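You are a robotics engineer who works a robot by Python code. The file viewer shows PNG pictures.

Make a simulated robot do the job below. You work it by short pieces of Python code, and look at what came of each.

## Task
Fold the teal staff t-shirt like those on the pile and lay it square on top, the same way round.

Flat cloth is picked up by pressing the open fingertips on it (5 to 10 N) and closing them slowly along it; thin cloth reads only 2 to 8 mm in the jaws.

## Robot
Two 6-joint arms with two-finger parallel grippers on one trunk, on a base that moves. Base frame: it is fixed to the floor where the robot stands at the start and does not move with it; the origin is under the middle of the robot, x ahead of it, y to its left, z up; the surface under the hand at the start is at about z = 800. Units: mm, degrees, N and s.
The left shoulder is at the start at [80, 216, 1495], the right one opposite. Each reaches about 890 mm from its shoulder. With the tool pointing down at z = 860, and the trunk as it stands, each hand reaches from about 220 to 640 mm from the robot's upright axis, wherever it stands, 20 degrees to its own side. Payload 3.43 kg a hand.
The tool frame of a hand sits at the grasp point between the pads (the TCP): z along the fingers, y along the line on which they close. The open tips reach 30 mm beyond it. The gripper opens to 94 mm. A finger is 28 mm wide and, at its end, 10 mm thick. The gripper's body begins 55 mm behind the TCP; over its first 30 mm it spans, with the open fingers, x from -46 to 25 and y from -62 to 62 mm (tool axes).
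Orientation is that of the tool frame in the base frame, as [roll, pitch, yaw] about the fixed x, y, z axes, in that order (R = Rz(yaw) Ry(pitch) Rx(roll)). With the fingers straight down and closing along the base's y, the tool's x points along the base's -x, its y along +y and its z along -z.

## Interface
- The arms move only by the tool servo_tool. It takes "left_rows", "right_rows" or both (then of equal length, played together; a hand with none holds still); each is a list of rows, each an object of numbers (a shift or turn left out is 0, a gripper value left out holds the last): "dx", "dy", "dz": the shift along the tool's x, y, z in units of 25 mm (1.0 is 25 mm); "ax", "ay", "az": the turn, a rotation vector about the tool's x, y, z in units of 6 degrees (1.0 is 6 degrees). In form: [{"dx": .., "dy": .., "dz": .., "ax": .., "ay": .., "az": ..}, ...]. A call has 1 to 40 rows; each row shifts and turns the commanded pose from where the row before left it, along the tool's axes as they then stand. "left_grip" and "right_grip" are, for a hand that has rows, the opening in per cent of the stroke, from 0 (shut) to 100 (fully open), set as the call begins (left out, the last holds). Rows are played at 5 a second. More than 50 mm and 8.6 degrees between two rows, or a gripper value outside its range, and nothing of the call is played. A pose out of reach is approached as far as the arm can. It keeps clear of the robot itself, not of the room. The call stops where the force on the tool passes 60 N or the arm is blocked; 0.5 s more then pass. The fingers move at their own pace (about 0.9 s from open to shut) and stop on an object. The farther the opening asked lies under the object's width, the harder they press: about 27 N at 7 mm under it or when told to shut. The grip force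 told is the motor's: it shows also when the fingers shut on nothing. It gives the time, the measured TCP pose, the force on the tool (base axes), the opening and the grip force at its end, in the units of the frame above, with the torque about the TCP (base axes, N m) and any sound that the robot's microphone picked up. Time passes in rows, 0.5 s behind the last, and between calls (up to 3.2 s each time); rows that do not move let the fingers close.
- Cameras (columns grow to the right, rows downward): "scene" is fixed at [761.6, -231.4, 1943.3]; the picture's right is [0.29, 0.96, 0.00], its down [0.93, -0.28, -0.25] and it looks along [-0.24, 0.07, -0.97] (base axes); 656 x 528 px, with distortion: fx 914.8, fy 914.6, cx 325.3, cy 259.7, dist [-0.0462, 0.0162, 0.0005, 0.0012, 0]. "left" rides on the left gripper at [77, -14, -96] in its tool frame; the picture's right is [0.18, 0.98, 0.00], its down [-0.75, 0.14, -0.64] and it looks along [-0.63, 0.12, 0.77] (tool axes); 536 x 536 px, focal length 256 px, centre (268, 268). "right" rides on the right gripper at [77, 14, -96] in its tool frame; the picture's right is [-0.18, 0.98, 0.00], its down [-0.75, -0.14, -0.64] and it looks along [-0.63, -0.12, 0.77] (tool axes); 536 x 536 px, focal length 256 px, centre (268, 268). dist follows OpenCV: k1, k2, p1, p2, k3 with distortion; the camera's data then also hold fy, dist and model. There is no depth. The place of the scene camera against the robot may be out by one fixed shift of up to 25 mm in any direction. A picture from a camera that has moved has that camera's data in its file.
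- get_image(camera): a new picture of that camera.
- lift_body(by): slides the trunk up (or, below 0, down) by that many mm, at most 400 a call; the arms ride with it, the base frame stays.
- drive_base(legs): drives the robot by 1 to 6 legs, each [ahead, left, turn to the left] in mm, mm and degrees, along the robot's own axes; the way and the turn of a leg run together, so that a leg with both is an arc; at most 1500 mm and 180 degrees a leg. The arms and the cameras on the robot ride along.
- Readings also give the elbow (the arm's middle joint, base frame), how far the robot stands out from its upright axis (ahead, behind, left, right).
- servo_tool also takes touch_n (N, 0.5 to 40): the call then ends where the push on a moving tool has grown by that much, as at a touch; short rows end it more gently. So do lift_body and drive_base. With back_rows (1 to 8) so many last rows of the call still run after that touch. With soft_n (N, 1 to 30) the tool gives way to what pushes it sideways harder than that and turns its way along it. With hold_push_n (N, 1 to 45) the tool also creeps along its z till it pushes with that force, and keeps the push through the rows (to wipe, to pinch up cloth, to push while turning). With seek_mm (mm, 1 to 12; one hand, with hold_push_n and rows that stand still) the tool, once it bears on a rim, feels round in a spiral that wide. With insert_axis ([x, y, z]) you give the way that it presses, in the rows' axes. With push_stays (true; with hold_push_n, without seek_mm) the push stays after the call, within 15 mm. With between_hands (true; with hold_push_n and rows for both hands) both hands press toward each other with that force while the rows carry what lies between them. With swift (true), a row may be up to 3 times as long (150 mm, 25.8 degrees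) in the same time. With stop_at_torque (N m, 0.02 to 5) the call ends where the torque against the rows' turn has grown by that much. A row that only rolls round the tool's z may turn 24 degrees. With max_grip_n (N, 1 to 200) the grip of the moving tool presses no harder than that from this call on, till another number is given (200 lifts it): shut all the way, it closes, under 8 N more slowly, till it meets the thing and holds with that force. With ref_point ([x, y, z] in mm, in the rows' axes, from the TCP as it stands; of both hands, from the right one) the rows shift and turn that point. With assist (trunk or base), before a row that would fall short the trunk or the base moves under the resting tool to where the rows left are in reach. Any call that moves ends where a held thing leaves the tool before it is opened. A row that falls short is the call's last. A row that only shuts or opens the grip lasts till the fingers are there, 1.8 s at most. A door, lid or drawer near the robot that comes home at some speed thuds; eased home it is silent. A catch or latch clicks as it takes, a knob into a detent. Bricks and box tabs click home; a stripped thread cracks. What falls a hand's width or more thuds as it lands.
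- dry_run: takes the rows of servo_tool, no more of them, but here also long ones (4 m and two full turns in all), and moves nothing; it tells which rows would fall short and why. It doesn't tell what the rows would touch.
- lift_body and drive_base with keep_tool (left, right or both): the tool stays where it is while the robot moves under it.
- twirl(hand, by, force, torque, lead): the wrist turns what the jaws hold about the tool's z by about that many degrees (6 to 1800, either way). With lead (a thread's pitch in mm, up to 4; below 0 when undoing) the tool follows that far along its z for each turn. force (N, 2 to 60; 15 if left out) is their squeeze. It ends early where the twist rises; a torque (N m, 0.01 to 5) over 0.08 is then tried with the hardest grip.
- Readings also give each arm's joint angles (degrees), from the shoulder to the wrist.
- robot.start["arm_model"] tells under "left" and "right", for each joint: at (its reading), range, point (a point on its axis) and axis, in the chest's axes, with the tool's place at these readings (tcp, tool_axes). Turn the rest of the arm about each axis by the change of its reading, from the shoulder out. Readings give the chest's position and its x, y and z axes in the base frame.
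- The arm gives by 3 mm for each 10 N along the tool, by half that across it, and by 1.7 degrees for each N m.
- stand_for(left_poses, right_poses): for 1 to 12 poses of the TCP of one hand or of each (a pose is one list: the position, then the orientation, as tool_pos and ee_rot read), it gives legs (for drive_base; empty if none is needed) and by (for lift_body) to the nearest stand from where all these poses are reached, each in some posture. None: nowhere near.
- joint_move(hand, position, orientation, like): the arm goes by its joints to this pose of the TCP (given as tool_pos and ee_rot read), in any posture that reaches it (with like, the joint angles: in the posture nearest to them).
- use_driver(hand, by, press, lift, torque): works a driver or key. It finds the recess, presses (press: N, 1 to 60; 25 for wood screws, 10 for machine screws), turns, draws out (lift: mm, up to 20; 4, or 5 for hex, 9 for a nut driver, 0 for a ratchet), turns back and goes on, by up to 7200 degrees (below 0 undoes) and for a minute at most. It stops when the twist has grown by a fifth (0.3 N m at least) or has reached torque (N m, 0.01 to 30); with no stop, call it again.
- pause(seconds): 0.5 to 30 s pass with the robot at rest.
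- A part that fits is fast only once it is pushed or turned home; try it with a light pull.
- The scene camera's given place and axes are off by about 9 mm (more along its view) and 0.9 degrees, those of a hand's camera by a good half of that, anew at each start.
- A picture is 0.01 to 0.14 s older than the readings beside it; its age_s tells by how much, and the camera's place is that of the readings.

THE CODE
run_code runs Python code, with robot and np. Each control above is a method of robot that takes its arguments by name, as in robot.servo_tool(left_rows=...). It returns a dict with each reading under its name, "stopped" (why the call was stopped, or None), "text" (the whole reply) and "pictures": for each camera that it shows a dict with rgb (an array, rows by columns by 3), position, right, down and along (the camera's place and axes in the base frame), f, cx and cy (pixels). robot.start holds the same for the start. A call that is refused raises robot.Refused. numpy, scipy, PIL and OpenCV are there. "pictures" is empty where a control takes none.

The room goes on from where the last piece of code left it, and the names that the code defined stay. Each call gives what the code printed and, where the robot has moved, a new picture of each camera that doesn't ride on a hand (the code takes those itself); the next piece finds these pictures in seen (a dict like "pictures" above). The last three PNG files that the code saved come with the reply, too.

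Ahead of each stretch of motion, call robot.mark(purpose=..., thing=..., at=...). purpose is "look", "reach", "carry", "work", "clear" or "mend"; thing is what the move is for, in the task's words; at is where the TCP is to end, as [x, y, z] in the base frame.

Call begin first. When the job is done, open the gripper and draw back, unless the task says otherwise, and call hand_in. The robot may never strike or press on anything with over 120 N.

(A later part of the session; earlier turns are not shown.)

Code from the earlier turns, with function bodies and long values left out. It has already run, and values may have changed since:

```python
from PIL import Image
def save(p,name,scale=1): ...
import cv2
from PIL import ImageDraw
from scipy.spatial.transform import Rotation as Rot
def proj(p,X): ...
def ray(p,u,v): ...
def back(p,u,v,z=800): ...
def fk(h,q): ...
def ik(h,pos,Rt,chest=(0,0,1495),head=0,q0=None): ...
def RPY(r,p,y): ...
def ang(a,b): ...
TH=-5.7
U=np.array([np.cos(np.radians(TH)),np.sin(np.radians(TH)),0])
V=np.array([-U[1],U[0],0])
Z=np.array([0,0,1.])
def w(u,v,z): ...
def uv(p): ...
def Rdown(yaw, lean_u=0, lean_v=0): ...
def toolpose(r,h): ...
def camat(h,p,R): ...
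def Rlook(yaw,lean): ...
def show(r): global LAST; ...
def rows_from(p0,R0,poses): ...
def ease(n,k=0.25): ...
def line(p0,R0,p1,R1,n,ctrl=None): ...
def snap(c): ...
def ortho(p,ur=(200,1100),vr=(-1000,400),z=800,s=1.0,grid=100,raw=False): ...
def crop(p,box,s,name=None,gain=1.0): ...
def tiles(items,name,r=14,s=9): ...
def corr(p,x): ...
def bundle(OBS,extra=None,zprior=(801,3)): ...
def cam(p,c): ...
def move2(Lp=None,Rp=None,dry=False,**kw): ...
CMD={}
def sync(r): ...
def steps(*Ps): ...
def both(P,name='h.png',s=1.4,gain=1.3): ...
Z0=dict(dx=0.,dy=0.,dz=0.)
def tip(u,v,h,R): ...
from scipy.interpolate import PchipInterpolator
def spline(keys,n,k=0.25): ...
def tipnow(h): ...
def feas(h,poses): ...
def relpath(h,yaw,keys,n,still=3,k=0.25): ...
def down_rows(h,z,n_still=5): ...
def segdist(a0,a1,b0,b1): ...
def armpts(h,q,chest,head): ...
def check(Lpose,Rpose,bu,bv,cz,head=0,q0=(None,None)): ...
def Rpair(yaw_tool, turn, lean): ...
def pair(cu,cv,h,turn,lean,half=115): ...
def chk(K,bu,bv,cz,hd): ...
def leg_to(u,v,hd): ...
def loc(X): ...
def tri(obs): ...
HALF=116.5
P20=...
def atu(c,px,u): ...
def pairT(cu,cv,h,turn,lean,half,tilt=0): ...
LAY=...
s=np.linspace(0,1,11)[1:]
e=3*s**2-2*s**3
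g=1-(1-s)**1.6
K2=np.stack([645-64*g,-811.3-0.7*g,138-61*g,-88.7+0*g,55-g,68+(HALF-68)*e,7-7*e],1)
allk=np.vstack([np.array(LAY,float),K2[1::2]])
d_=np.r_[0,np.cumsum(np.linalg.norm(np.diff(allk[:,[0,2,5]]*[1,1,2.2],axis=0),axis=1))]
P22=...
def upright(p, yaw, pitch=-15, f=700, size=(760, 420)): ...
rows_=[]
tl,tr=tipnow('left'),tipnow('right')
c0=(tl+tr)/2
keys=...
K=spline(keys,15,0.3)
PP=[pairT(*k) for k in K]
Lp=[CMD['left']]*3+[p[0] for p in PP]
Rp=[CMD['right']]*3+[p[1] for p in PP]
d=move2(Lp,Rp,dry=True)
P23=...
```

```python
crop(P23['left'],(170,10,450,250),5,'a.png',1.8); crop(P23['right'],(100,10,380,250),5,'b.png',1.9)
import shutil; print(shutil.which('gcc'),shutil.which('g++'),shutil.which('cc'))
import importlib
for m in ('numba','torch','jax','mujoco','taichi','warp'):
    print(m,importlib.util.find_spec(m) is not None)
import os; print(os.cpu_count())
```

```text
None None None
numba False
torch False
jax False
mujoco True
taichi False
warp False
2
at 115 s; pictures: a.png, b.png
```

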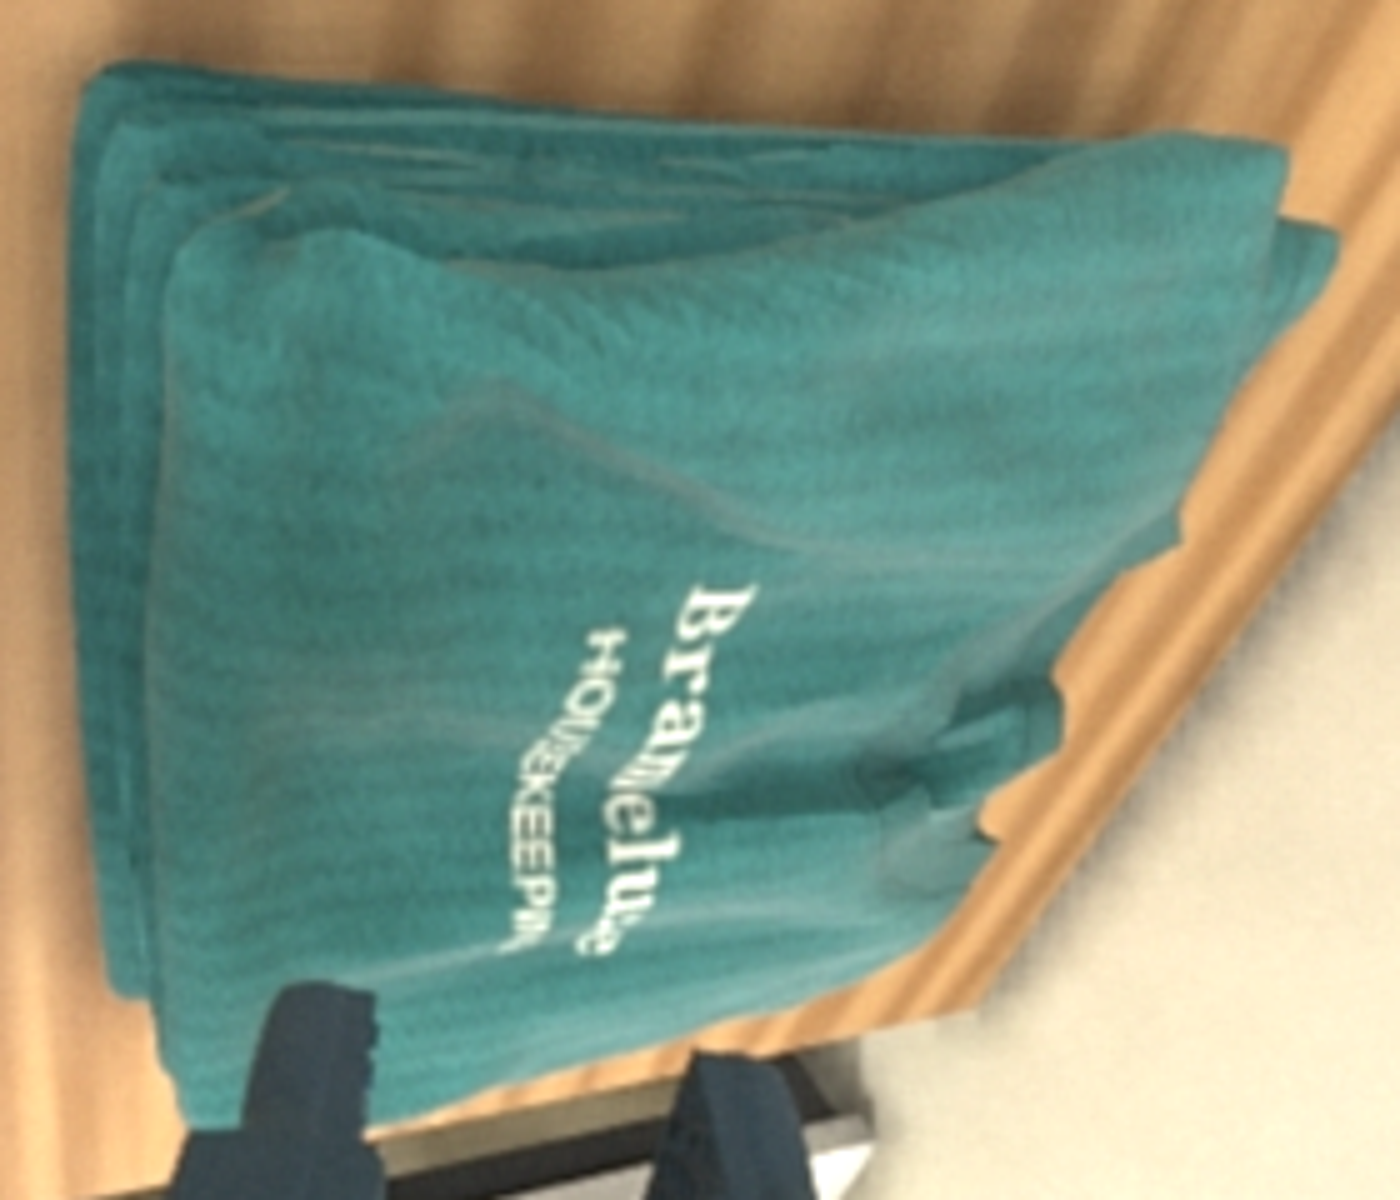

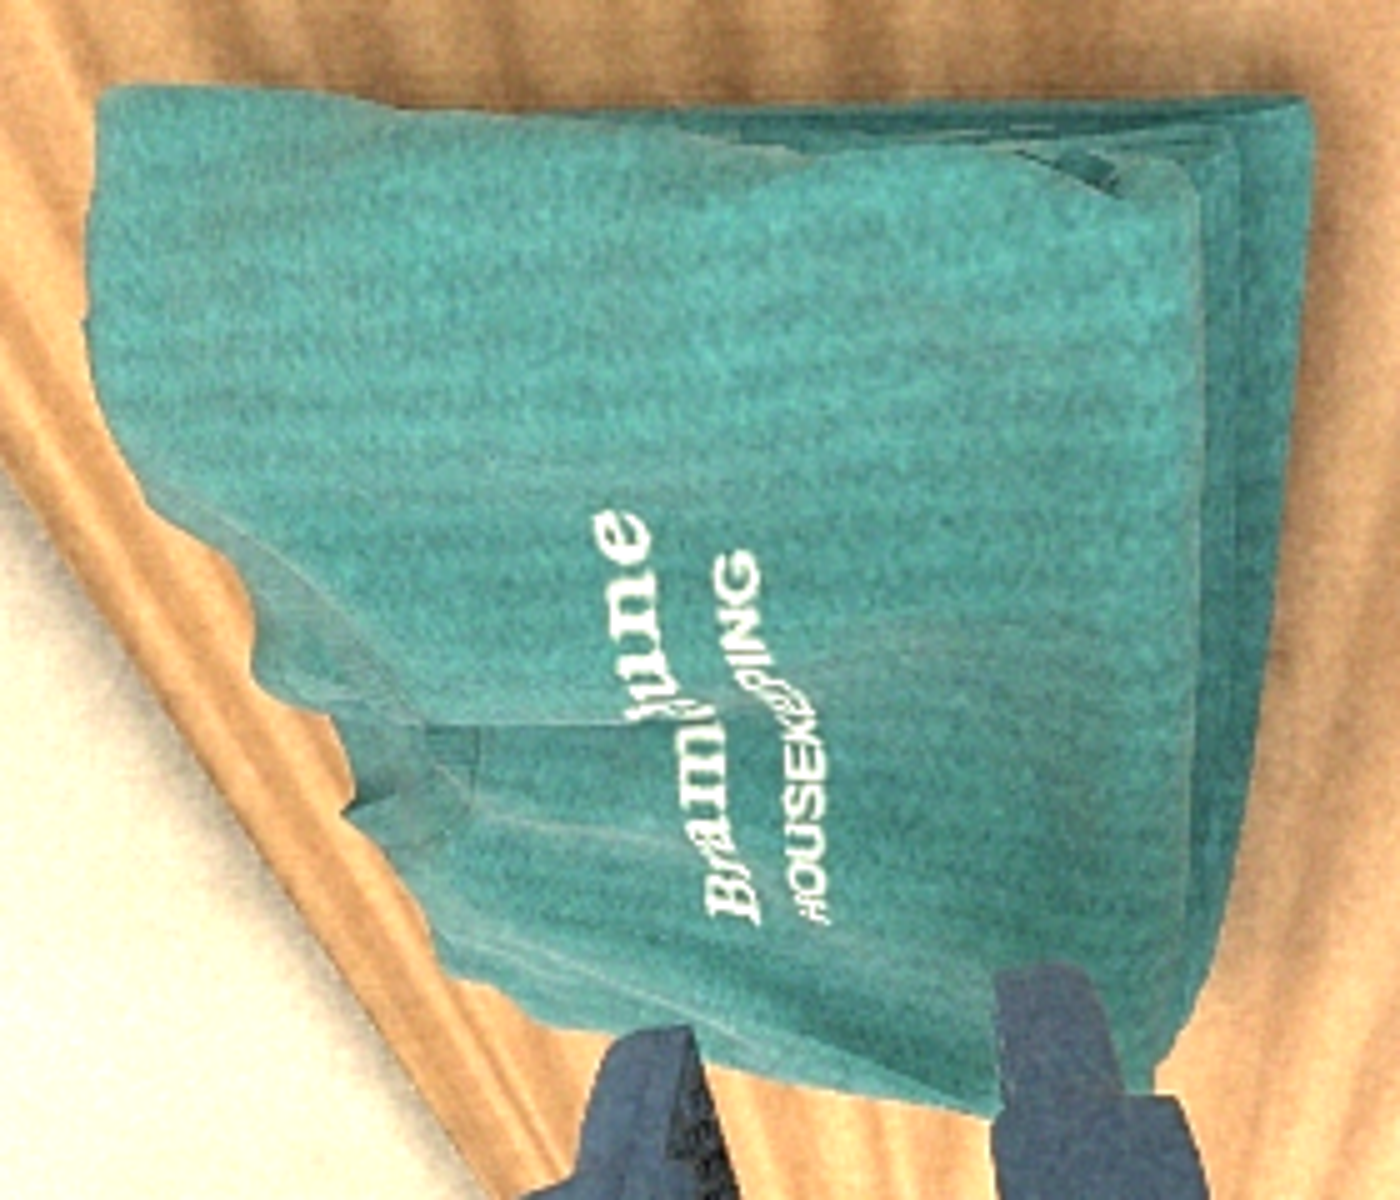

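```python
cl=cam(P23['left'],'left'); cr=cam(P23['right'],'right')
def Lz(x,y): return (170+x/5-.5,10+y/5-.5)
def Rz_(x,y): return (100+x/5-.5,10+y/5-.5)
for nme,a,b in [('tipL',Lz(1185,542),Rz_(343,812)),('hump',Lz(1065,715),Rz_(255,665)),('tipR',Lz(1000,843),Rz_(150,500)),('hemL',Lz(1340,238),Rz_(445,972)),('QL',Lz(1288,155),Rz_(540,1025)),('Btop',Lz(757,590),Rz_(712,922)),('e',Lz(590,955),Rz_(622,510))]:
    X=tri([(cl,*a),(cr,*b)]); e=np.hypot(*(np.array(proj(cl,X))-a)); print(nme,uv(X).round(),round(float(e),1))
def Rfar(lean): return Rot.from_euler('z',1.3,degrees=True).as_matrix()@Rdown(180,lean)
def far(cu,cv,h,lean,half):
    a=np.radians(1.3); return tip(cu-half*np.sin(a),cv+half,h,Rfar(lean)),tip(cu+half*np.sin(a),cv-half,h,Rfar(lean))
for cz in (1260,1290):
    print(cz); q=([0,40,0,50,0,-60,0],[0,40,0,50,0,-60,0])
    for k in [(852,-805,42,24,92),(852,-805,42,28,92),(790,-806,150,40,90),(690,-808,260,55,90),(590,-810,350,65,90),(560,-811,365,65,90)]:
        o=check(*far(*k),60,-806,cz,head=1.3,q0=q); q=(o[0][0][1],o[0][1][1]); print(k,o)
```

```text
tipL [ 904. -743.  866.] 0.5
hump [ 904. -810.  865.] 0.7
tipR [ 910. -869.  866.] 0.0
hemL [ 890. -659.  868.] 1.3
QL [ 841. -642.  874.] 0.0
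Btop [ 714. -743.  887.] 0.2
e [ 707. -884.  878.] 0.3
1260
(852, -805, 42, 24, 92) ([(0.0, [-13, 53, 0, 41, -6, -71, 14]), (0.0, [-10, 51, 0, 45, -4, -72, 10])], 184, array([ 441., -651., 1074.]), array([ 445., -961., 1063.]))
(852, -805, 42, 28, 92) ([(0.0, [-13, 49, 0, 48, -7, -70, 14]), (0.0, [-10, 47, 0, 51, -5, -71, 11])], 184, array([ 427., -650., 1051.]), array([ 431., -962., 1042.]))
(790, -806, 150, 40, 90) ([(0.0, [-16, 35, 0, 90, -10, -86, 13]), (0.0, [-12, 33, 0, 92, -8, -86, 10])], 180, array([ 363., -648.,  983.]), array([ 369., -965.,  978.]))
(690, -808, 260, 55, 90) ([(0.0, [-22, 25, 0, 123, -18, -95, 11]), (0.0, [-17, 24, 0, 126, -14, -95, 9])], 180, array([ 309., -653.,  947.]), array([ 315., -963.,  943.]))
(590, -810, 350, 65, 90) ([(0.0, [-31, 24, 0, 145, -29, -106, 5]), (5.4, [-25, 24, 0, 147, -24, -108, 4])], 176, array([ 295., -679.,  946.]), array([ 308., -938.,  945.]))
(560, -811, 365, 65, 90) ([(13.3, [-35, 28, 0, 147, -36, -112, 2]), (27.6, [-30, 29, 0, 147, -33, -115, 0])], 144, array([ 303., -703.,  958.]), array([ 325., -911.,  963.]))
1290
(852, -805, 42, 24, 92) ([(0.0, [-13, 55, 0, 33, -6, -64, 14]), (0.0, [-10, 52, 0, 38, -4, -66, 11])], 184, array([ 445., -652., 1111.]), array([ 447., -960., 1096.]))
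(852, -805, 42, 28, 92) ([(0.0, [-13, 50, 0, 41, -7, -64, 15]), (0.0, [-10, 47, 0, 45, -5, -65, 11])], 184, array([ 428., -650., 1083.]), array([ 431., -962., 1073.]))
(790, -806, 150, 40, 90) ([(0.0, [-16, 33, 0, 88, -10, -81, 14]), (0.0, [-12, 31, 0, 90, -8, -82, 11])], 180, array([ 353., -646., 1005.]), array([ 358., -968., 1000.]))
(690, -808, 260, 55, 90) ([(0.0, [-22, 21, 0, 122, -18, -90, 13]), (0.0, [-17, 20, 0, 124, -14, -90, 10])], 180, array([ 289., -646.,  965.]), array([ 294., -970.,  962.]))
(590, -810, 350, 65, 90) ([(0.0, [-31, 18, 0, 145, -28, -100, 9]), (3.2, [-25, 18, 0, 147, -23, -101, 7])], 178, array([ 265., -662.,  958.]), array([ 274., -956.,  956.]))
(560, -811, 365, 65, 90) ([(12.9, [-35, 21, 0, 147, -35, -106, 7]), (27.6, [-30, 22, 0, 147, -32, -108, 5])], 143, array([ 271., -681.,  966.]), array([ 289., -931.,  968.]))
at 115 s; pictures: none, as the robot has not moved
```

```python
robot.mark(purpose='mend',thing='teal t-shirt, pinch shoulder line and hem to let the sleeves sink back in',at=w(838,-712,872).tolist())
r=robot.drive_base(legs=[leg_to(52,-807,1.3)]); show(r); sync(r)
print(uv([*r['robot x, y, heading'][:2],0]),r['robot x, y, heading'][2]-TH)
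L1=tip(850,-713,255,Rfar(27)); R1=tip(853,-898,255,Rfar(27))
n=15
Lp=line(*CMD['left'],*L1,n); Rp=line(*CMD['right'],*R1,n)
steps(Lp,Rp); d=move2(Lp,Rp,dry=True)
if 'every row is in reach' in d['text']:
    r=move2(Lp,Rp,left_grip=54,right_grip=54)
    P24={c:snap(c) for c in ('left','right')}; both(P24)
    a=ortho(cam(P24['left'],'left'),ur=(680,960),vr=(-1000,-600),z=875,s=1.9,grid=50); b=ortho(cam(P24['right'],'right'),ur=(680,960),vr=(-1000,-600),z=875,s=1.9,grid=50)
    Image.fromarray(np.clip(np.hstack([a,b])*1.4,0,255).astype(np.uint8)).save('o.png')
```

```text
t 116.2 stopped: None base [-27.1, -813.3, -4.3] chest z 1444.5
  left uvz [ 549.7 -626.5 1116.3] rot [152.0, 15.3, 80.0] F [2.2, -0.1, -2.5] w 31.4 g 0.1 q [1.7, 6.8, 0.0, 129.3, 17.7, -108.0, -83.8]
  right uvz [ 565.7 -903.5 1117.3] rot [-152.1, 14.8, -84.6] F [-1.9, -0.5, 2.1] w 31.8 g 0.0 q [-7.6, 9.3, 0.0, 126.2, 14.8, -106.6, -80.6]
[  53.81074652 -811.97026027    0.        ] 1.4000000000000004
max step 24.9 7.4
max step 22.8 7.7
every row is in reach
t 120.4 stopped: None base [-28.9, -812.5, -4.5] chest z 1444.6
  left uvz [ 834.3 -714.1 1085.8] rot [179.9, 27.2, 175.4] F [1.5, -0.2, -1.6] w 50.5 g 0.1 q [-12.8, 51.3, 0.0, 49.1, -6.2, -73.9, 13.0]
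  right uvz [ 836.9 -899.7 1085.3] rot [-179.9, 27.1, 175.9] F [-1.2, 0.2, 2.7] w 50.8 g 0.0 q [-10.0, 49.5, 0.0, 52.7, -4.6, -75.4, 9.8]
   ["left joints allow a turn about the tool's z of: [180.0, -160.0]", "right joints allow a turn about the tool's z of: [160.0, -180.0]"]
at 120 s; pictures: scene, h.png, o.png
```

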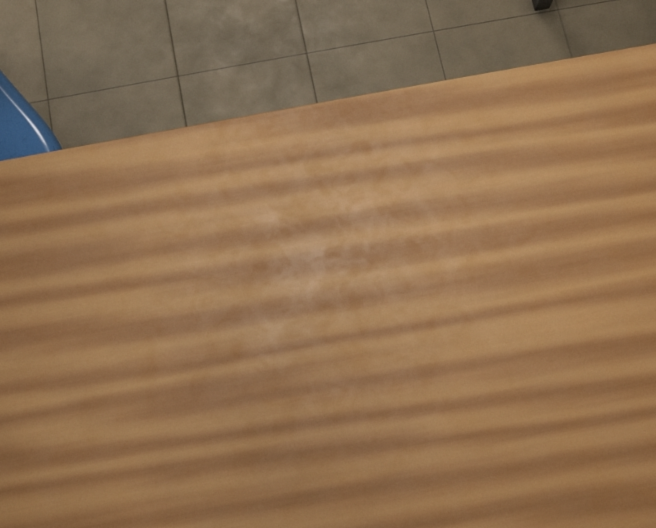

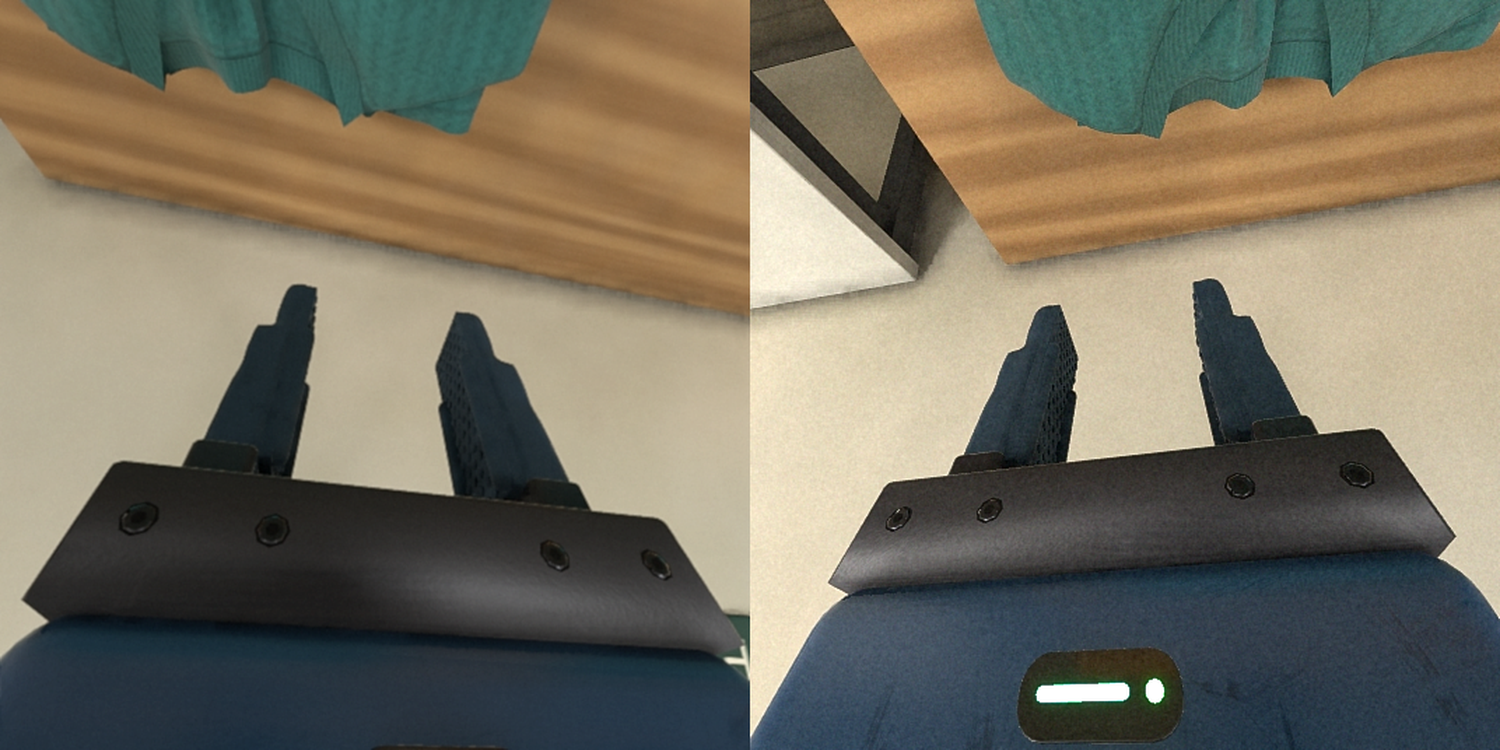

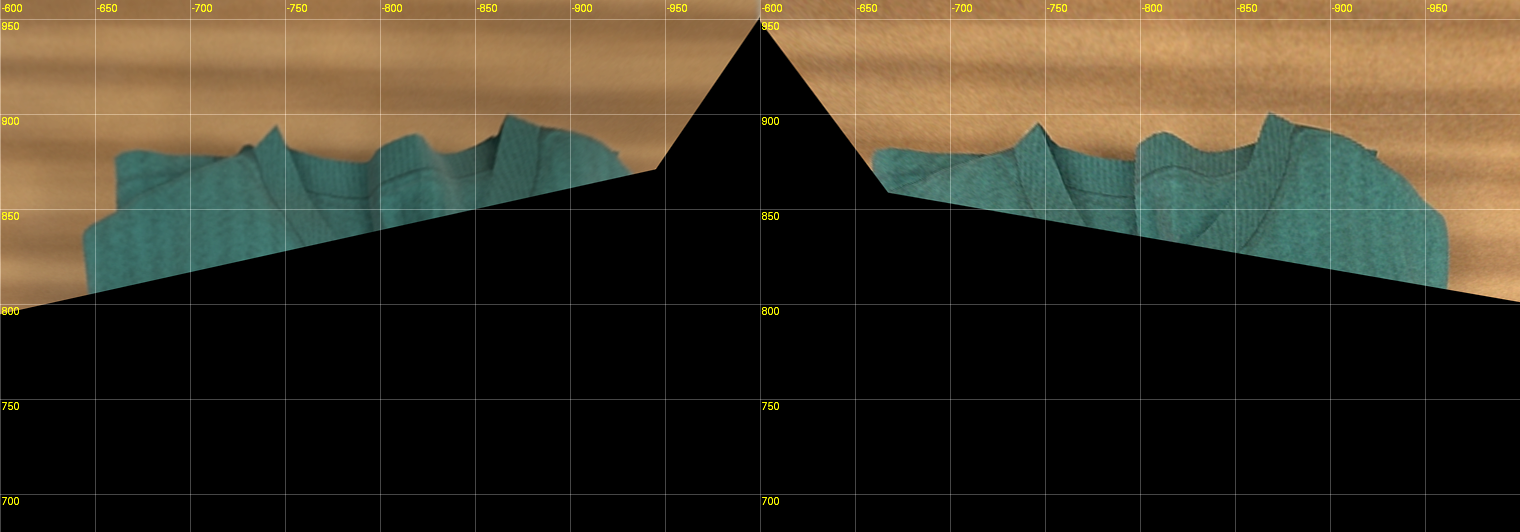

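```python
r=robot.lift_body(by=-152); show(r); sync(r)
P25={c:snap(c) for c in ('left','right')}; both(P25)
print(tipnow('left'),tipnow('right'))
cl=cam(P25['left'],'left'); cr=cam(P25['right'],'right')
Image.fromarray(np.hstack([crop(P24['left'],(0,0,410,120),3.6,gain=1.7)])).save('a.png')
Image.fromarray(np.hstack([crop(P24['right'],(150,0,536,120),3.8,gain=1.7)])).save('b.png')
```

```text
t 122.9 stopped: None base [-28.9, -812.5, -4.5] chest z 1292.8
  left uvz [ 834.7 -713.8  935.1] rot [179.8, 27.3, 175.4] F [1.0, -0.3, -2.1] w 50.5 g 0.0 q [-12.8, 51.5, 0.0, 49.0, -6.1, -73.9, 13.0]
  right uvz [ 837.3 -899.5  934.3] rot [-179.9, 27.2, 175.9] F [-0.7, 0.7, 0.7] w 50.8 g 0.0 q [-10.0, 49.6, 0.0, 52.5, -4.6, -75.4, 9.8]
[ 848.47899876 -713.45601863  105.94164543] [ 850.98594457 -899.158781    105.11754944]
at 123 s; pictures: scene, h.png, a.png, b.png
```

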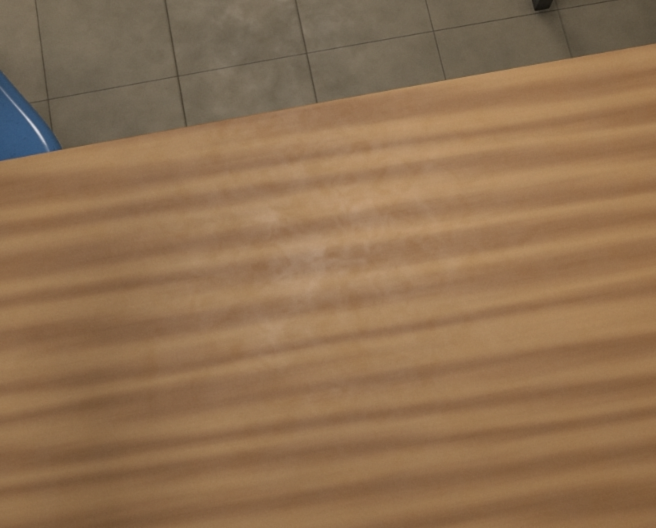

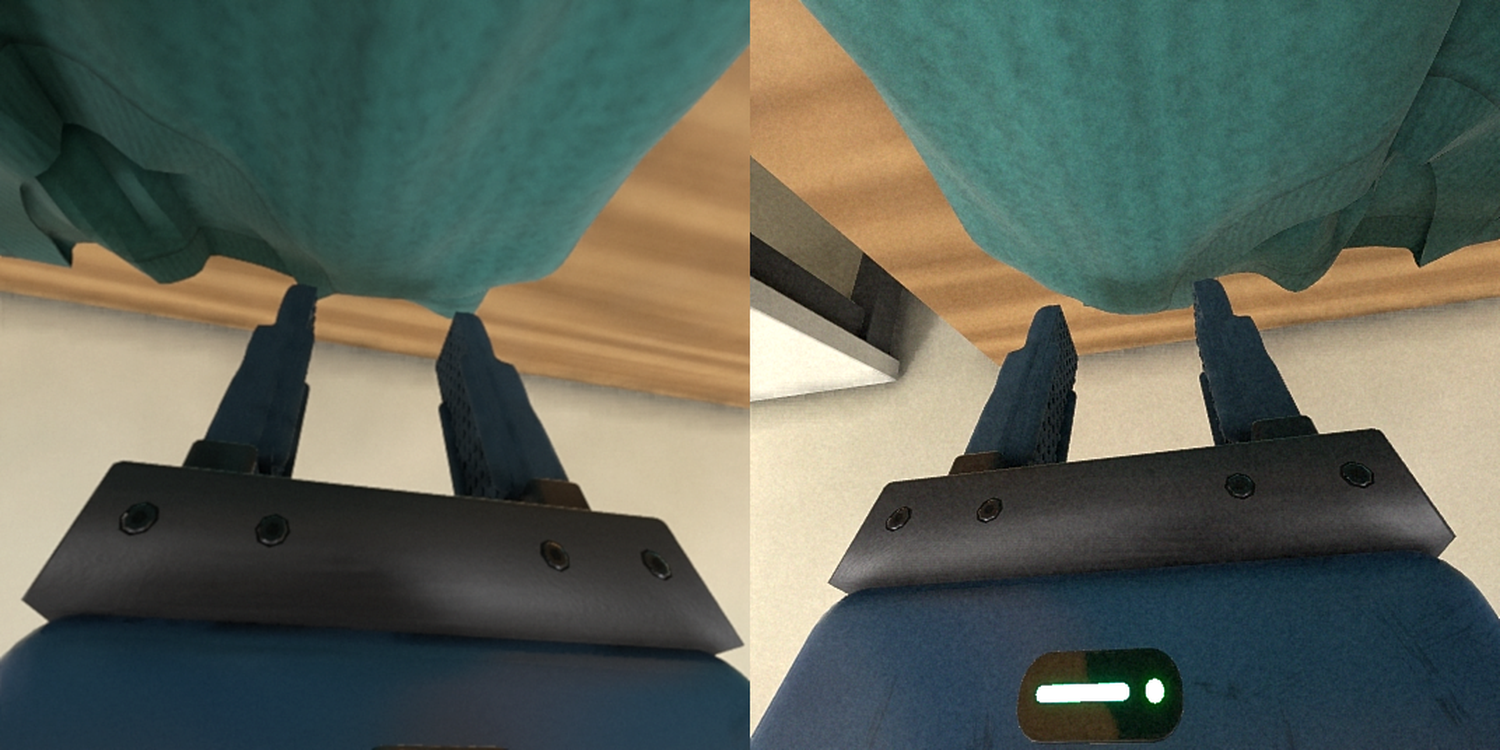

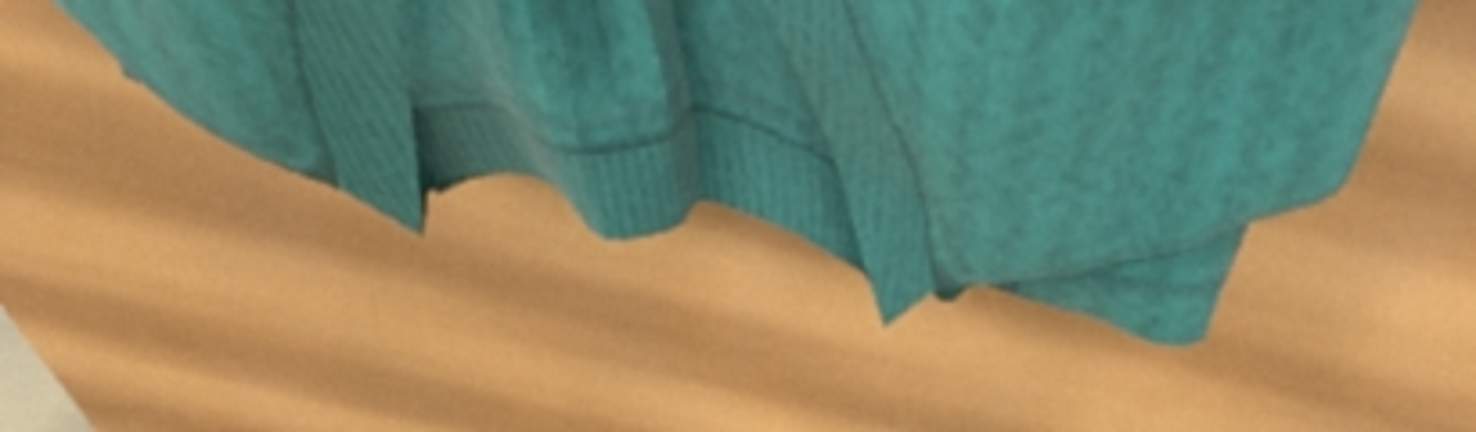

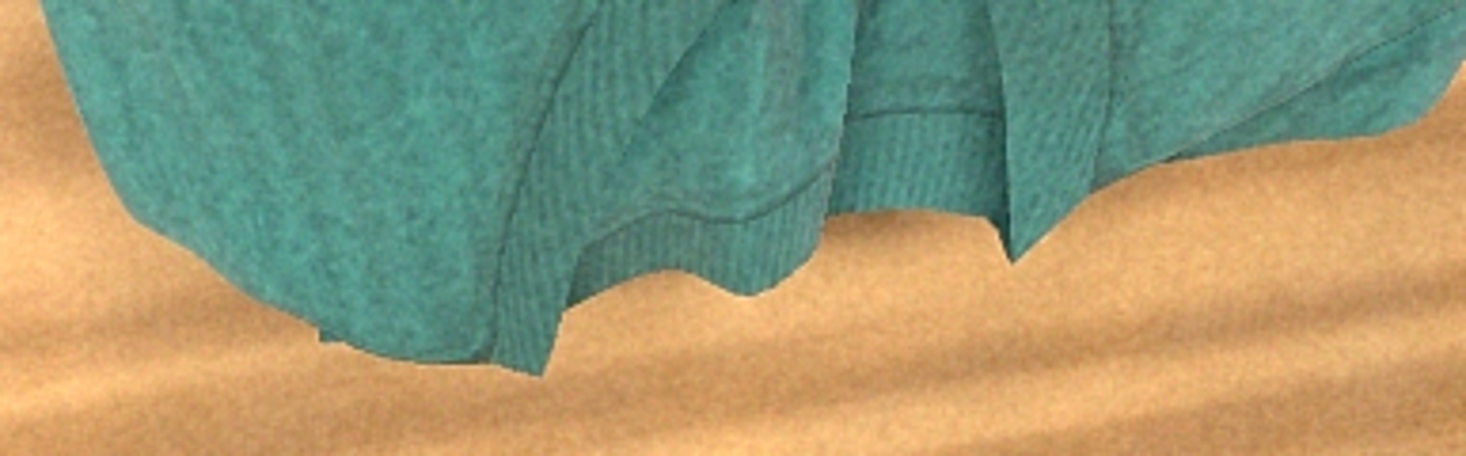

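```python
L1=tip(856,-712,54,Rfar(27)); R1=tip(863,-895,54,Rfar(27))
Lp=line(*CMD['left'],*L1,6,ctrl=tip(856,-712,85,Rfar(27))[0]); Rp=line(*CMD['right'],*R1,6,ctrl=tip(863,-895,85,Rfar(27))[0])
d=move2(Lp+[tip(860,-712,38,Rfar(27))],Rp+[tip(867,-895,38,Rfar(27))],dry=True)
if 'every row is in reach' in d['text']:
    r=move2(Lp,Rp,touch_n=6)
    print(tipnow('left'),tipnow('right'))
    r=robot.servo_tool(left_rows=[Z0]*7,right_rows=[Z0]*7,hold_push_n=7); show(r); sync(r)
    print(tipnow('left'),tipnow('right'))
    P26={c:snap(c) for c in ('left','right')}; both(P26,gain=1.7)
```

```text
every row is in reach
t 125.3 stopped: stopped in row 5 (right hand): the force on the tool changed by as much as was asked; the commanded pose now lies on the row's line, as far along as the tool got base [-28.8, -812.5, -4.5] chest z 1292.7
  left uvz [ 841.4 -712.6  898.8] rot [179.8, 27.3, 175.4] F [2.0, 0.0, 0.3] w 50.4 g 0.0 q [-12.5, 53.6, 0.0, 38.3, -6.4, -65.3, 13.7]
  right uvz [ 848.3 -895.5  899.1] rot [179.9, 27.1, 175.4] F [-1.9, 0.1, 5.5] w 50.8 g 0.1 q [-10.2, 53.1, 0.0, 39.4, -5.0, -65.9, 11.3]
   ["left joints allow a turn about the tool's z of: [180.0, -150.0]", "right joints allow a turn about the tool's z of: [160.0, -180.0]", "stopped in row 5 (right hand): the force on the tool changed by as much as was asked; the commanded pose now lies on the row's line, as far along as the tool got"]
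[ 855.18578479 -712.18361099   69.64164543] [ 861.99532105 -895.15671366   69.89365654]
t 126.9 stopped: None base [-28.9, -812.5, -4.5] chest z 1292.8
  left uvz [ 842.3 -712.6  897.5] rot [179.7, 27.4, 175.4] F [-1.9, -0.1, 6.0] w 50.4 g 0.0 q [-12.5, 54.5, 0.0, 36.0, -6.6, -63.9, 13.9]
  right uvz [ 848.7 -895.2  898.6] rot [179.9, 27.1, 175.4] F [-2.4, -0.6, 6.3] w 50.8 g 0.0 q [-10.2, 53.8, 0.0, 37.7, -5.2, -64.9, 11.5]
   ["left joints allow a turn about the tool's z of: [180.0, -150.0]", "right joints allow a turn about the tool's z of: [160.0, -180.0]"]
[ 856.13665455 -712.14048826   68.36590354] [ 862.37347933 -894.91797465   69.39365654]
at 127 s; pictures: scene, h.png
```

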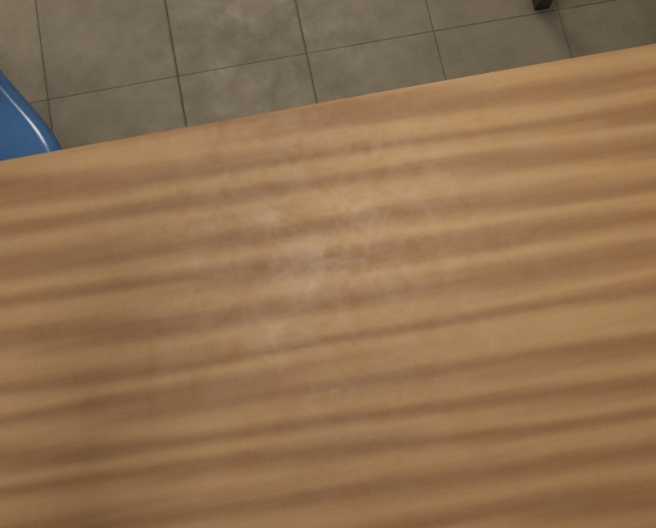

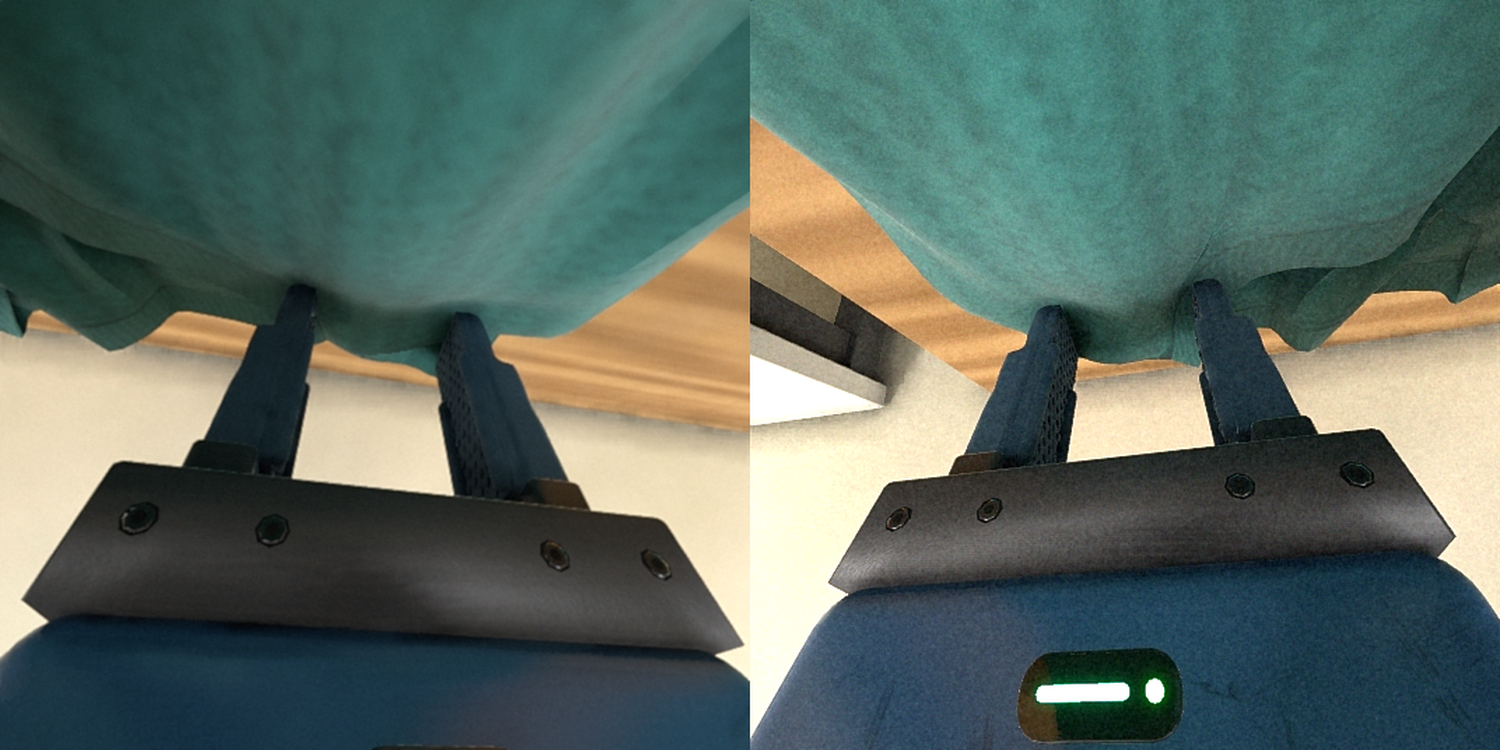

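```python
rows=[Z0]*6
r=robot.servo_tool(left_rows=rows,right_rows=rows,hold_push_n=7,left_grip=0,right_grip=0); show(r); sync(r)
print(tipnow('left'),tipnow('right'))
P27={c:snap(c) for c in ('left','right')}; both(P27,gain=1.7)
```

```text
t 130.5 stopped: None base [-28.9, -812.5, -4.5] chest z 1292.8
  left uvz [ 844.6 -712.2  897.4] rot [-180.0, 27.3, 175.8] F [-0.2, 0.2, 7.5] w 8.3 g 25.2 q [-12.4, 55.5, 0.0, 34.1, -6.4, -63.1, 14.2]
  right uvz [ 849.9 -894.1  899.2] rot [179.6, 27.1, 175.4] F [-1.6, 0.8, 6.9] w 8.4 g 23.4 q [-10.1, 54.2, 0.0, 37.0, -4.7, -64.6, 11.2]
   ["left joints allow a turn about the tool's z of: [180.0, -150.0]", "right joints allow a turn about the tool's z of: [160.0, -180.0]"]
[ 858.36987745 -711.874452     68.24148302] [ 863.56440416 -893.63676039   69.99426668]
at 131 s; pictures: scene, h.png
```

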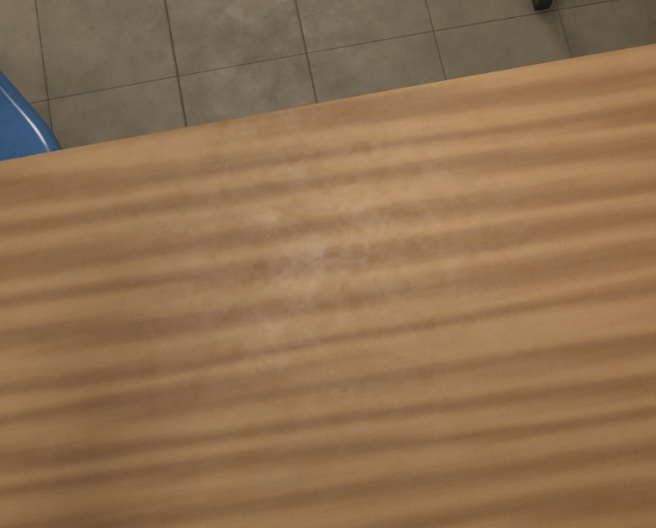

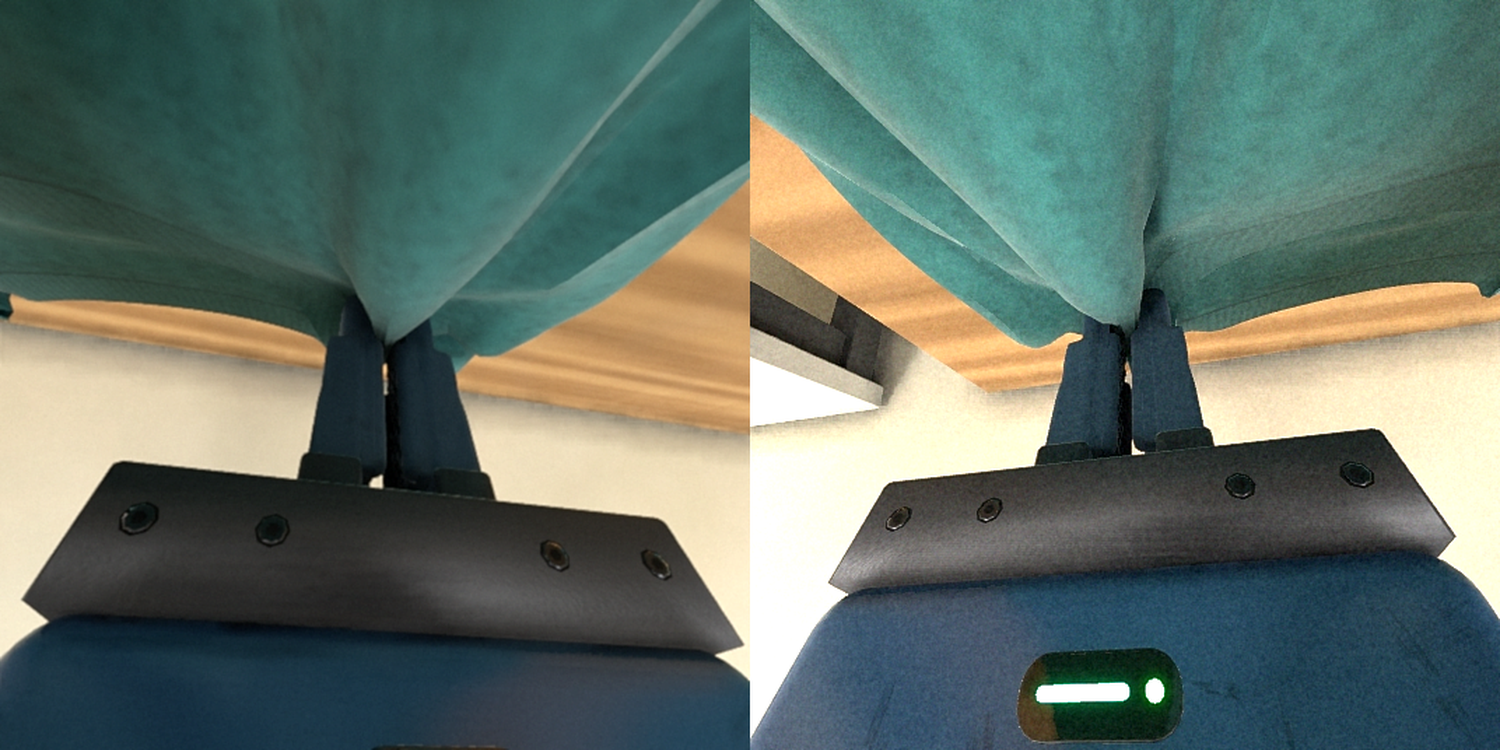

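```python
tl,tr=tipnow('left'),tipnow('right'); c0=(tl+tr)/2; HF=91.
UPK=[(c0[0],c0[1],c0[2],27.2,HF),(832,-804,112,33,HF),(776,-805.5,176,42,HF),(696,-808,256,54,HF),(612,-810,332,62,HF)]
K=spline(UPK,20,0.2)
PP=[far(*k) for k in K]; Lp=[p[0] for p in PP]; Rp=[p[1] for p in PP]
steps(Lp,Rp); d=move2(Lp,Rp,dry=True); print(K[:8].round())
if 'every row is in reach' in d['text']:
    robot.mark(purpose='mend',thing='teal t-shirt, raise the collar end so that the sleeves sink back in',at=Rp[-1][0].tolist())
    r=move2(Lp[:7],Rp[:7])
    P28={c:snap(c) for c in ('left','right')}; both(P28,gain=1.7)
    print(tipnow('left'),tipnow('right'))
```

```text
max step 21.7 2.4
max step 21.7 2.4
every row is in reach
[[ 858. -803.   74.   28.   91.]
 [ 852. -803.   83.   29.   91.]
 [ 843. -804.   96.   31.   91.]
 [ 831. -804.  113.   33.   91.]
 [ 818. -804.  130.   35.   91.]
 [ 804. -805.  146.   38.   91.]
 [ 789. -805.  162.   40.   91.]
 [ 774. -806.  178.   42.   91.]]
t 133.0 stopped: None base [-28.9, -812.5, -4.5] chest z 1292.8
  left uvz [ 768.1 -714.5  980.9] rot [180.0, 39.5, 175.6] F [2.3, -1.6, -3.2] w 8.2 g 25.5 q [-15.2, 33.7, 0.0, 86.5, -9.8, -81.8, 13.3]
  right uvz [ 772.3 -897.4  983.3] rot [180.0, 39.9, 175.4] F [-1.5, 1.1, 2.8] w 8.0 g 21.7 q [-12.5, 32.8, 0.0, 88.5, -8.2, -82.1, 10.9]
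   ["left joints allow a turn about the tool's z of: [180.0, -160.0]", "right joints allow a turn about the tool's z of: [160.0, -180.0]"]
[ 787.14390062 -714.11594017  155.2512625 ] [ 791.49155261 -897.06805442  157.78504545]
at 133 s; pictures: scene, h.png
```

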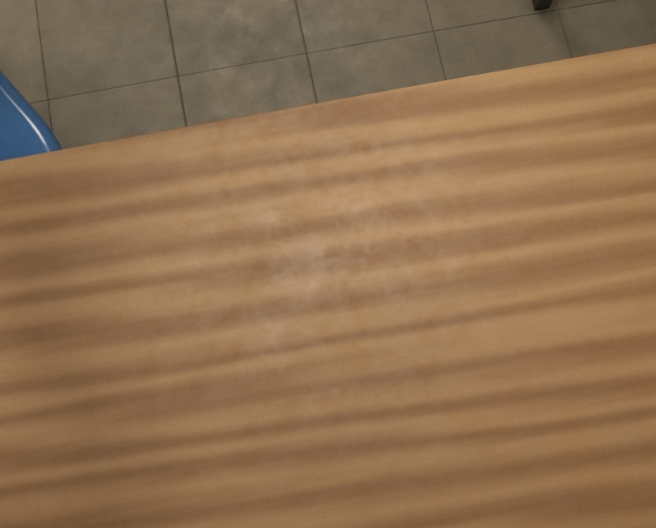

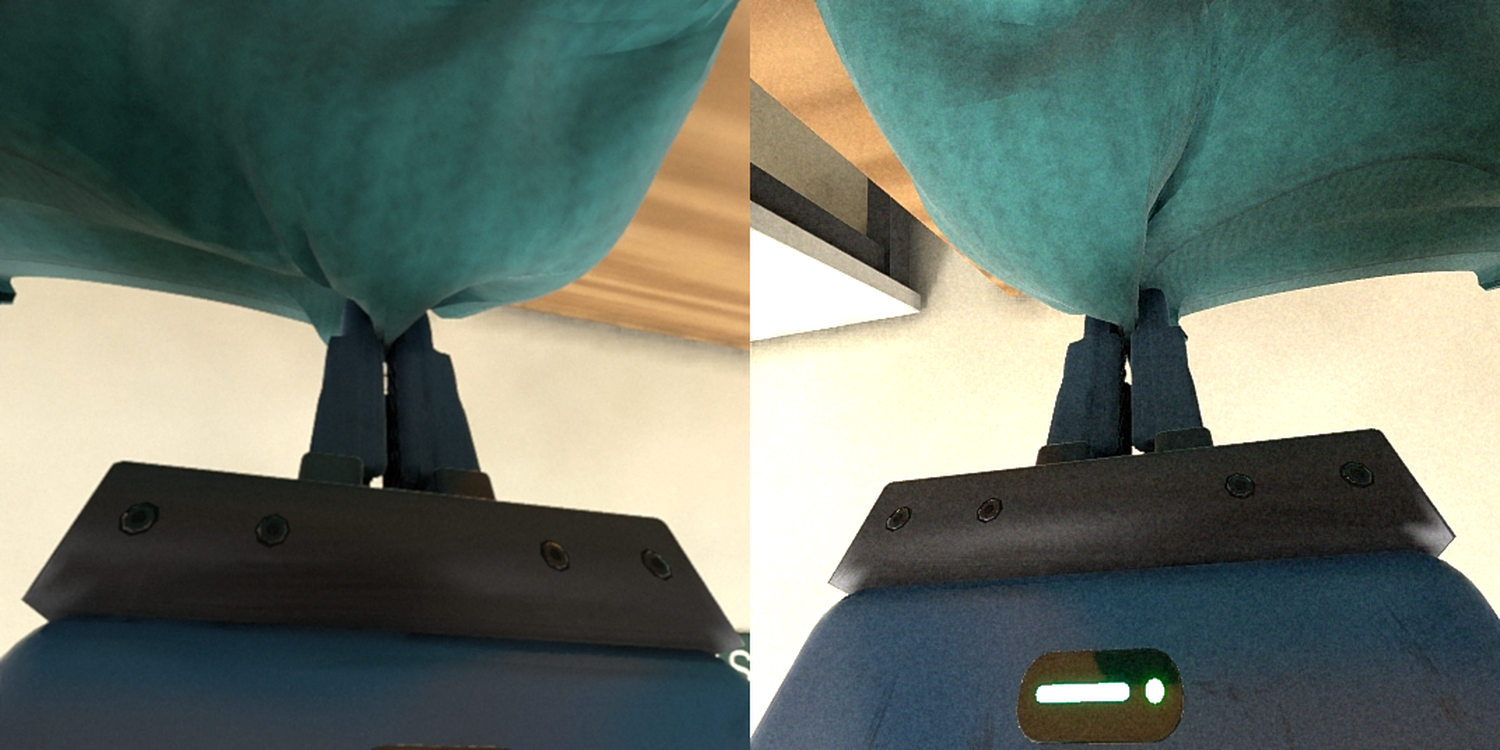

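```python
ims=[]
for P in (P25,P26,P27):
    ims.append(np.array(ortho(cam(P['left'],'left'),ur=(800,930),vr=(-760,-620),z=868,s=3.5,grid=20)))
Image.fromarray(np.clip(np.hstack(ims)*1.8,0,255).astype(np.uint8)).save('a.png')
Image.fromarray(np.hstack([crop(P['left'],(260,170,430,300),3,gain=2.2) for P in (P26,P27,P28)])).save('b.png')
Image.fromarray(np.hstack([crop(P['right'],(150,170,340,300),2.7,gain=2.2) for P in (P26,P27,P28)])).save('c.png')
```

```text
at 133 s; pictures: a.png, b.png, c.png
```

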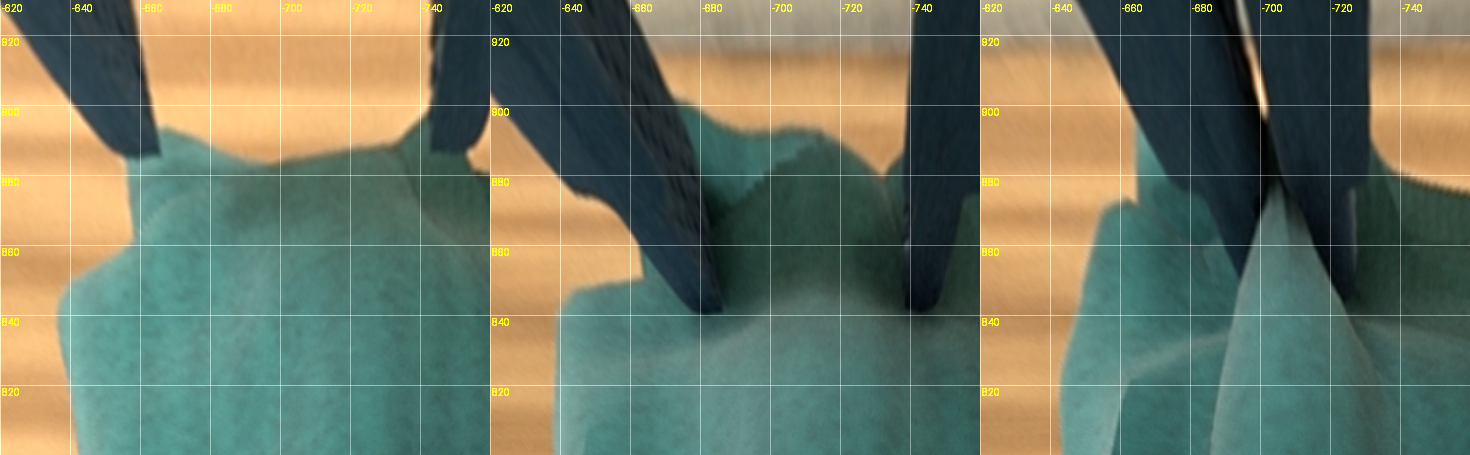

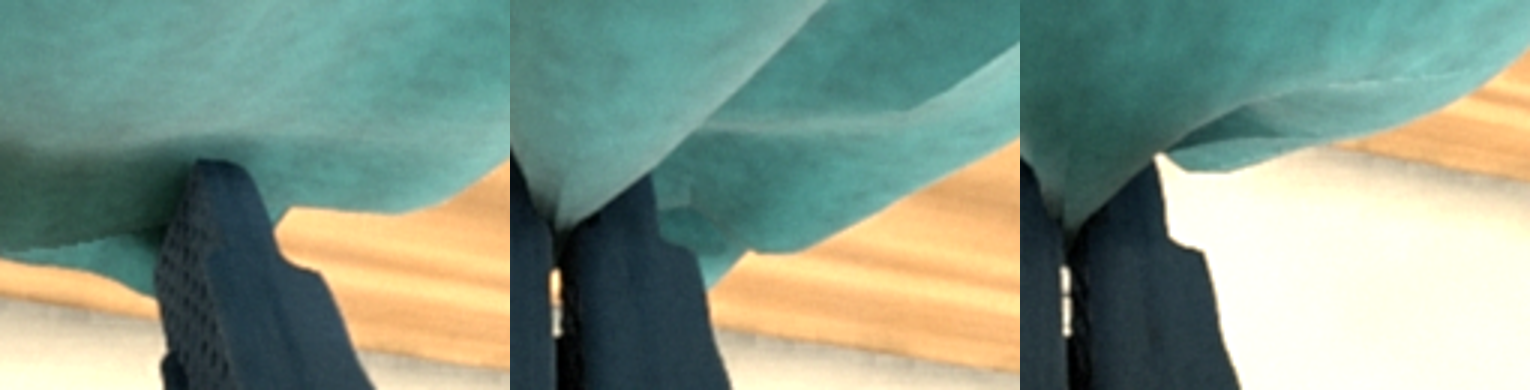

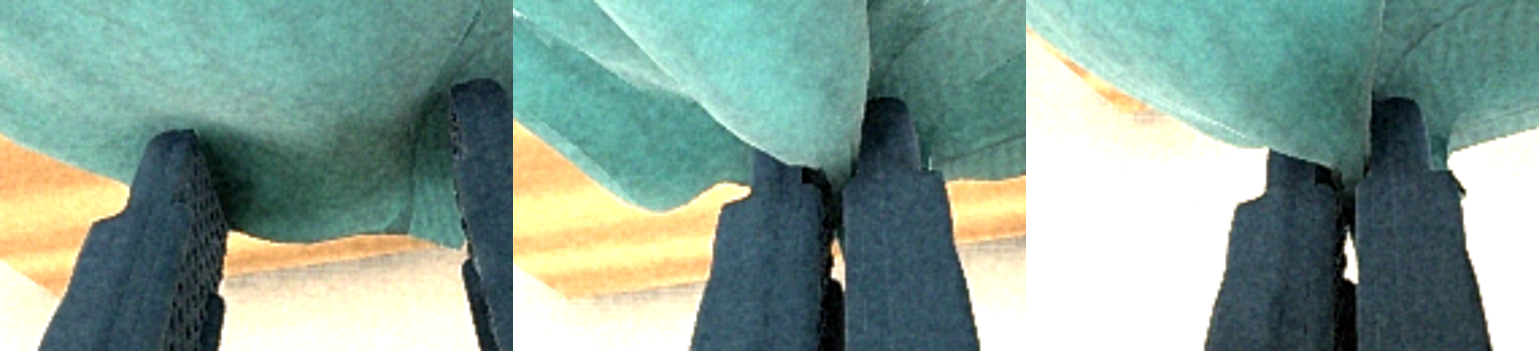

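```python
import inspect
print(tipnow('left'), tipnow('right'))
```

```text
[ 787.14390062 -714.11594017  155.2512625 ] [ 791.49155261 -897.06805442  157.78504545]
at 133 s; pictures: none, as the robot has not moved
```

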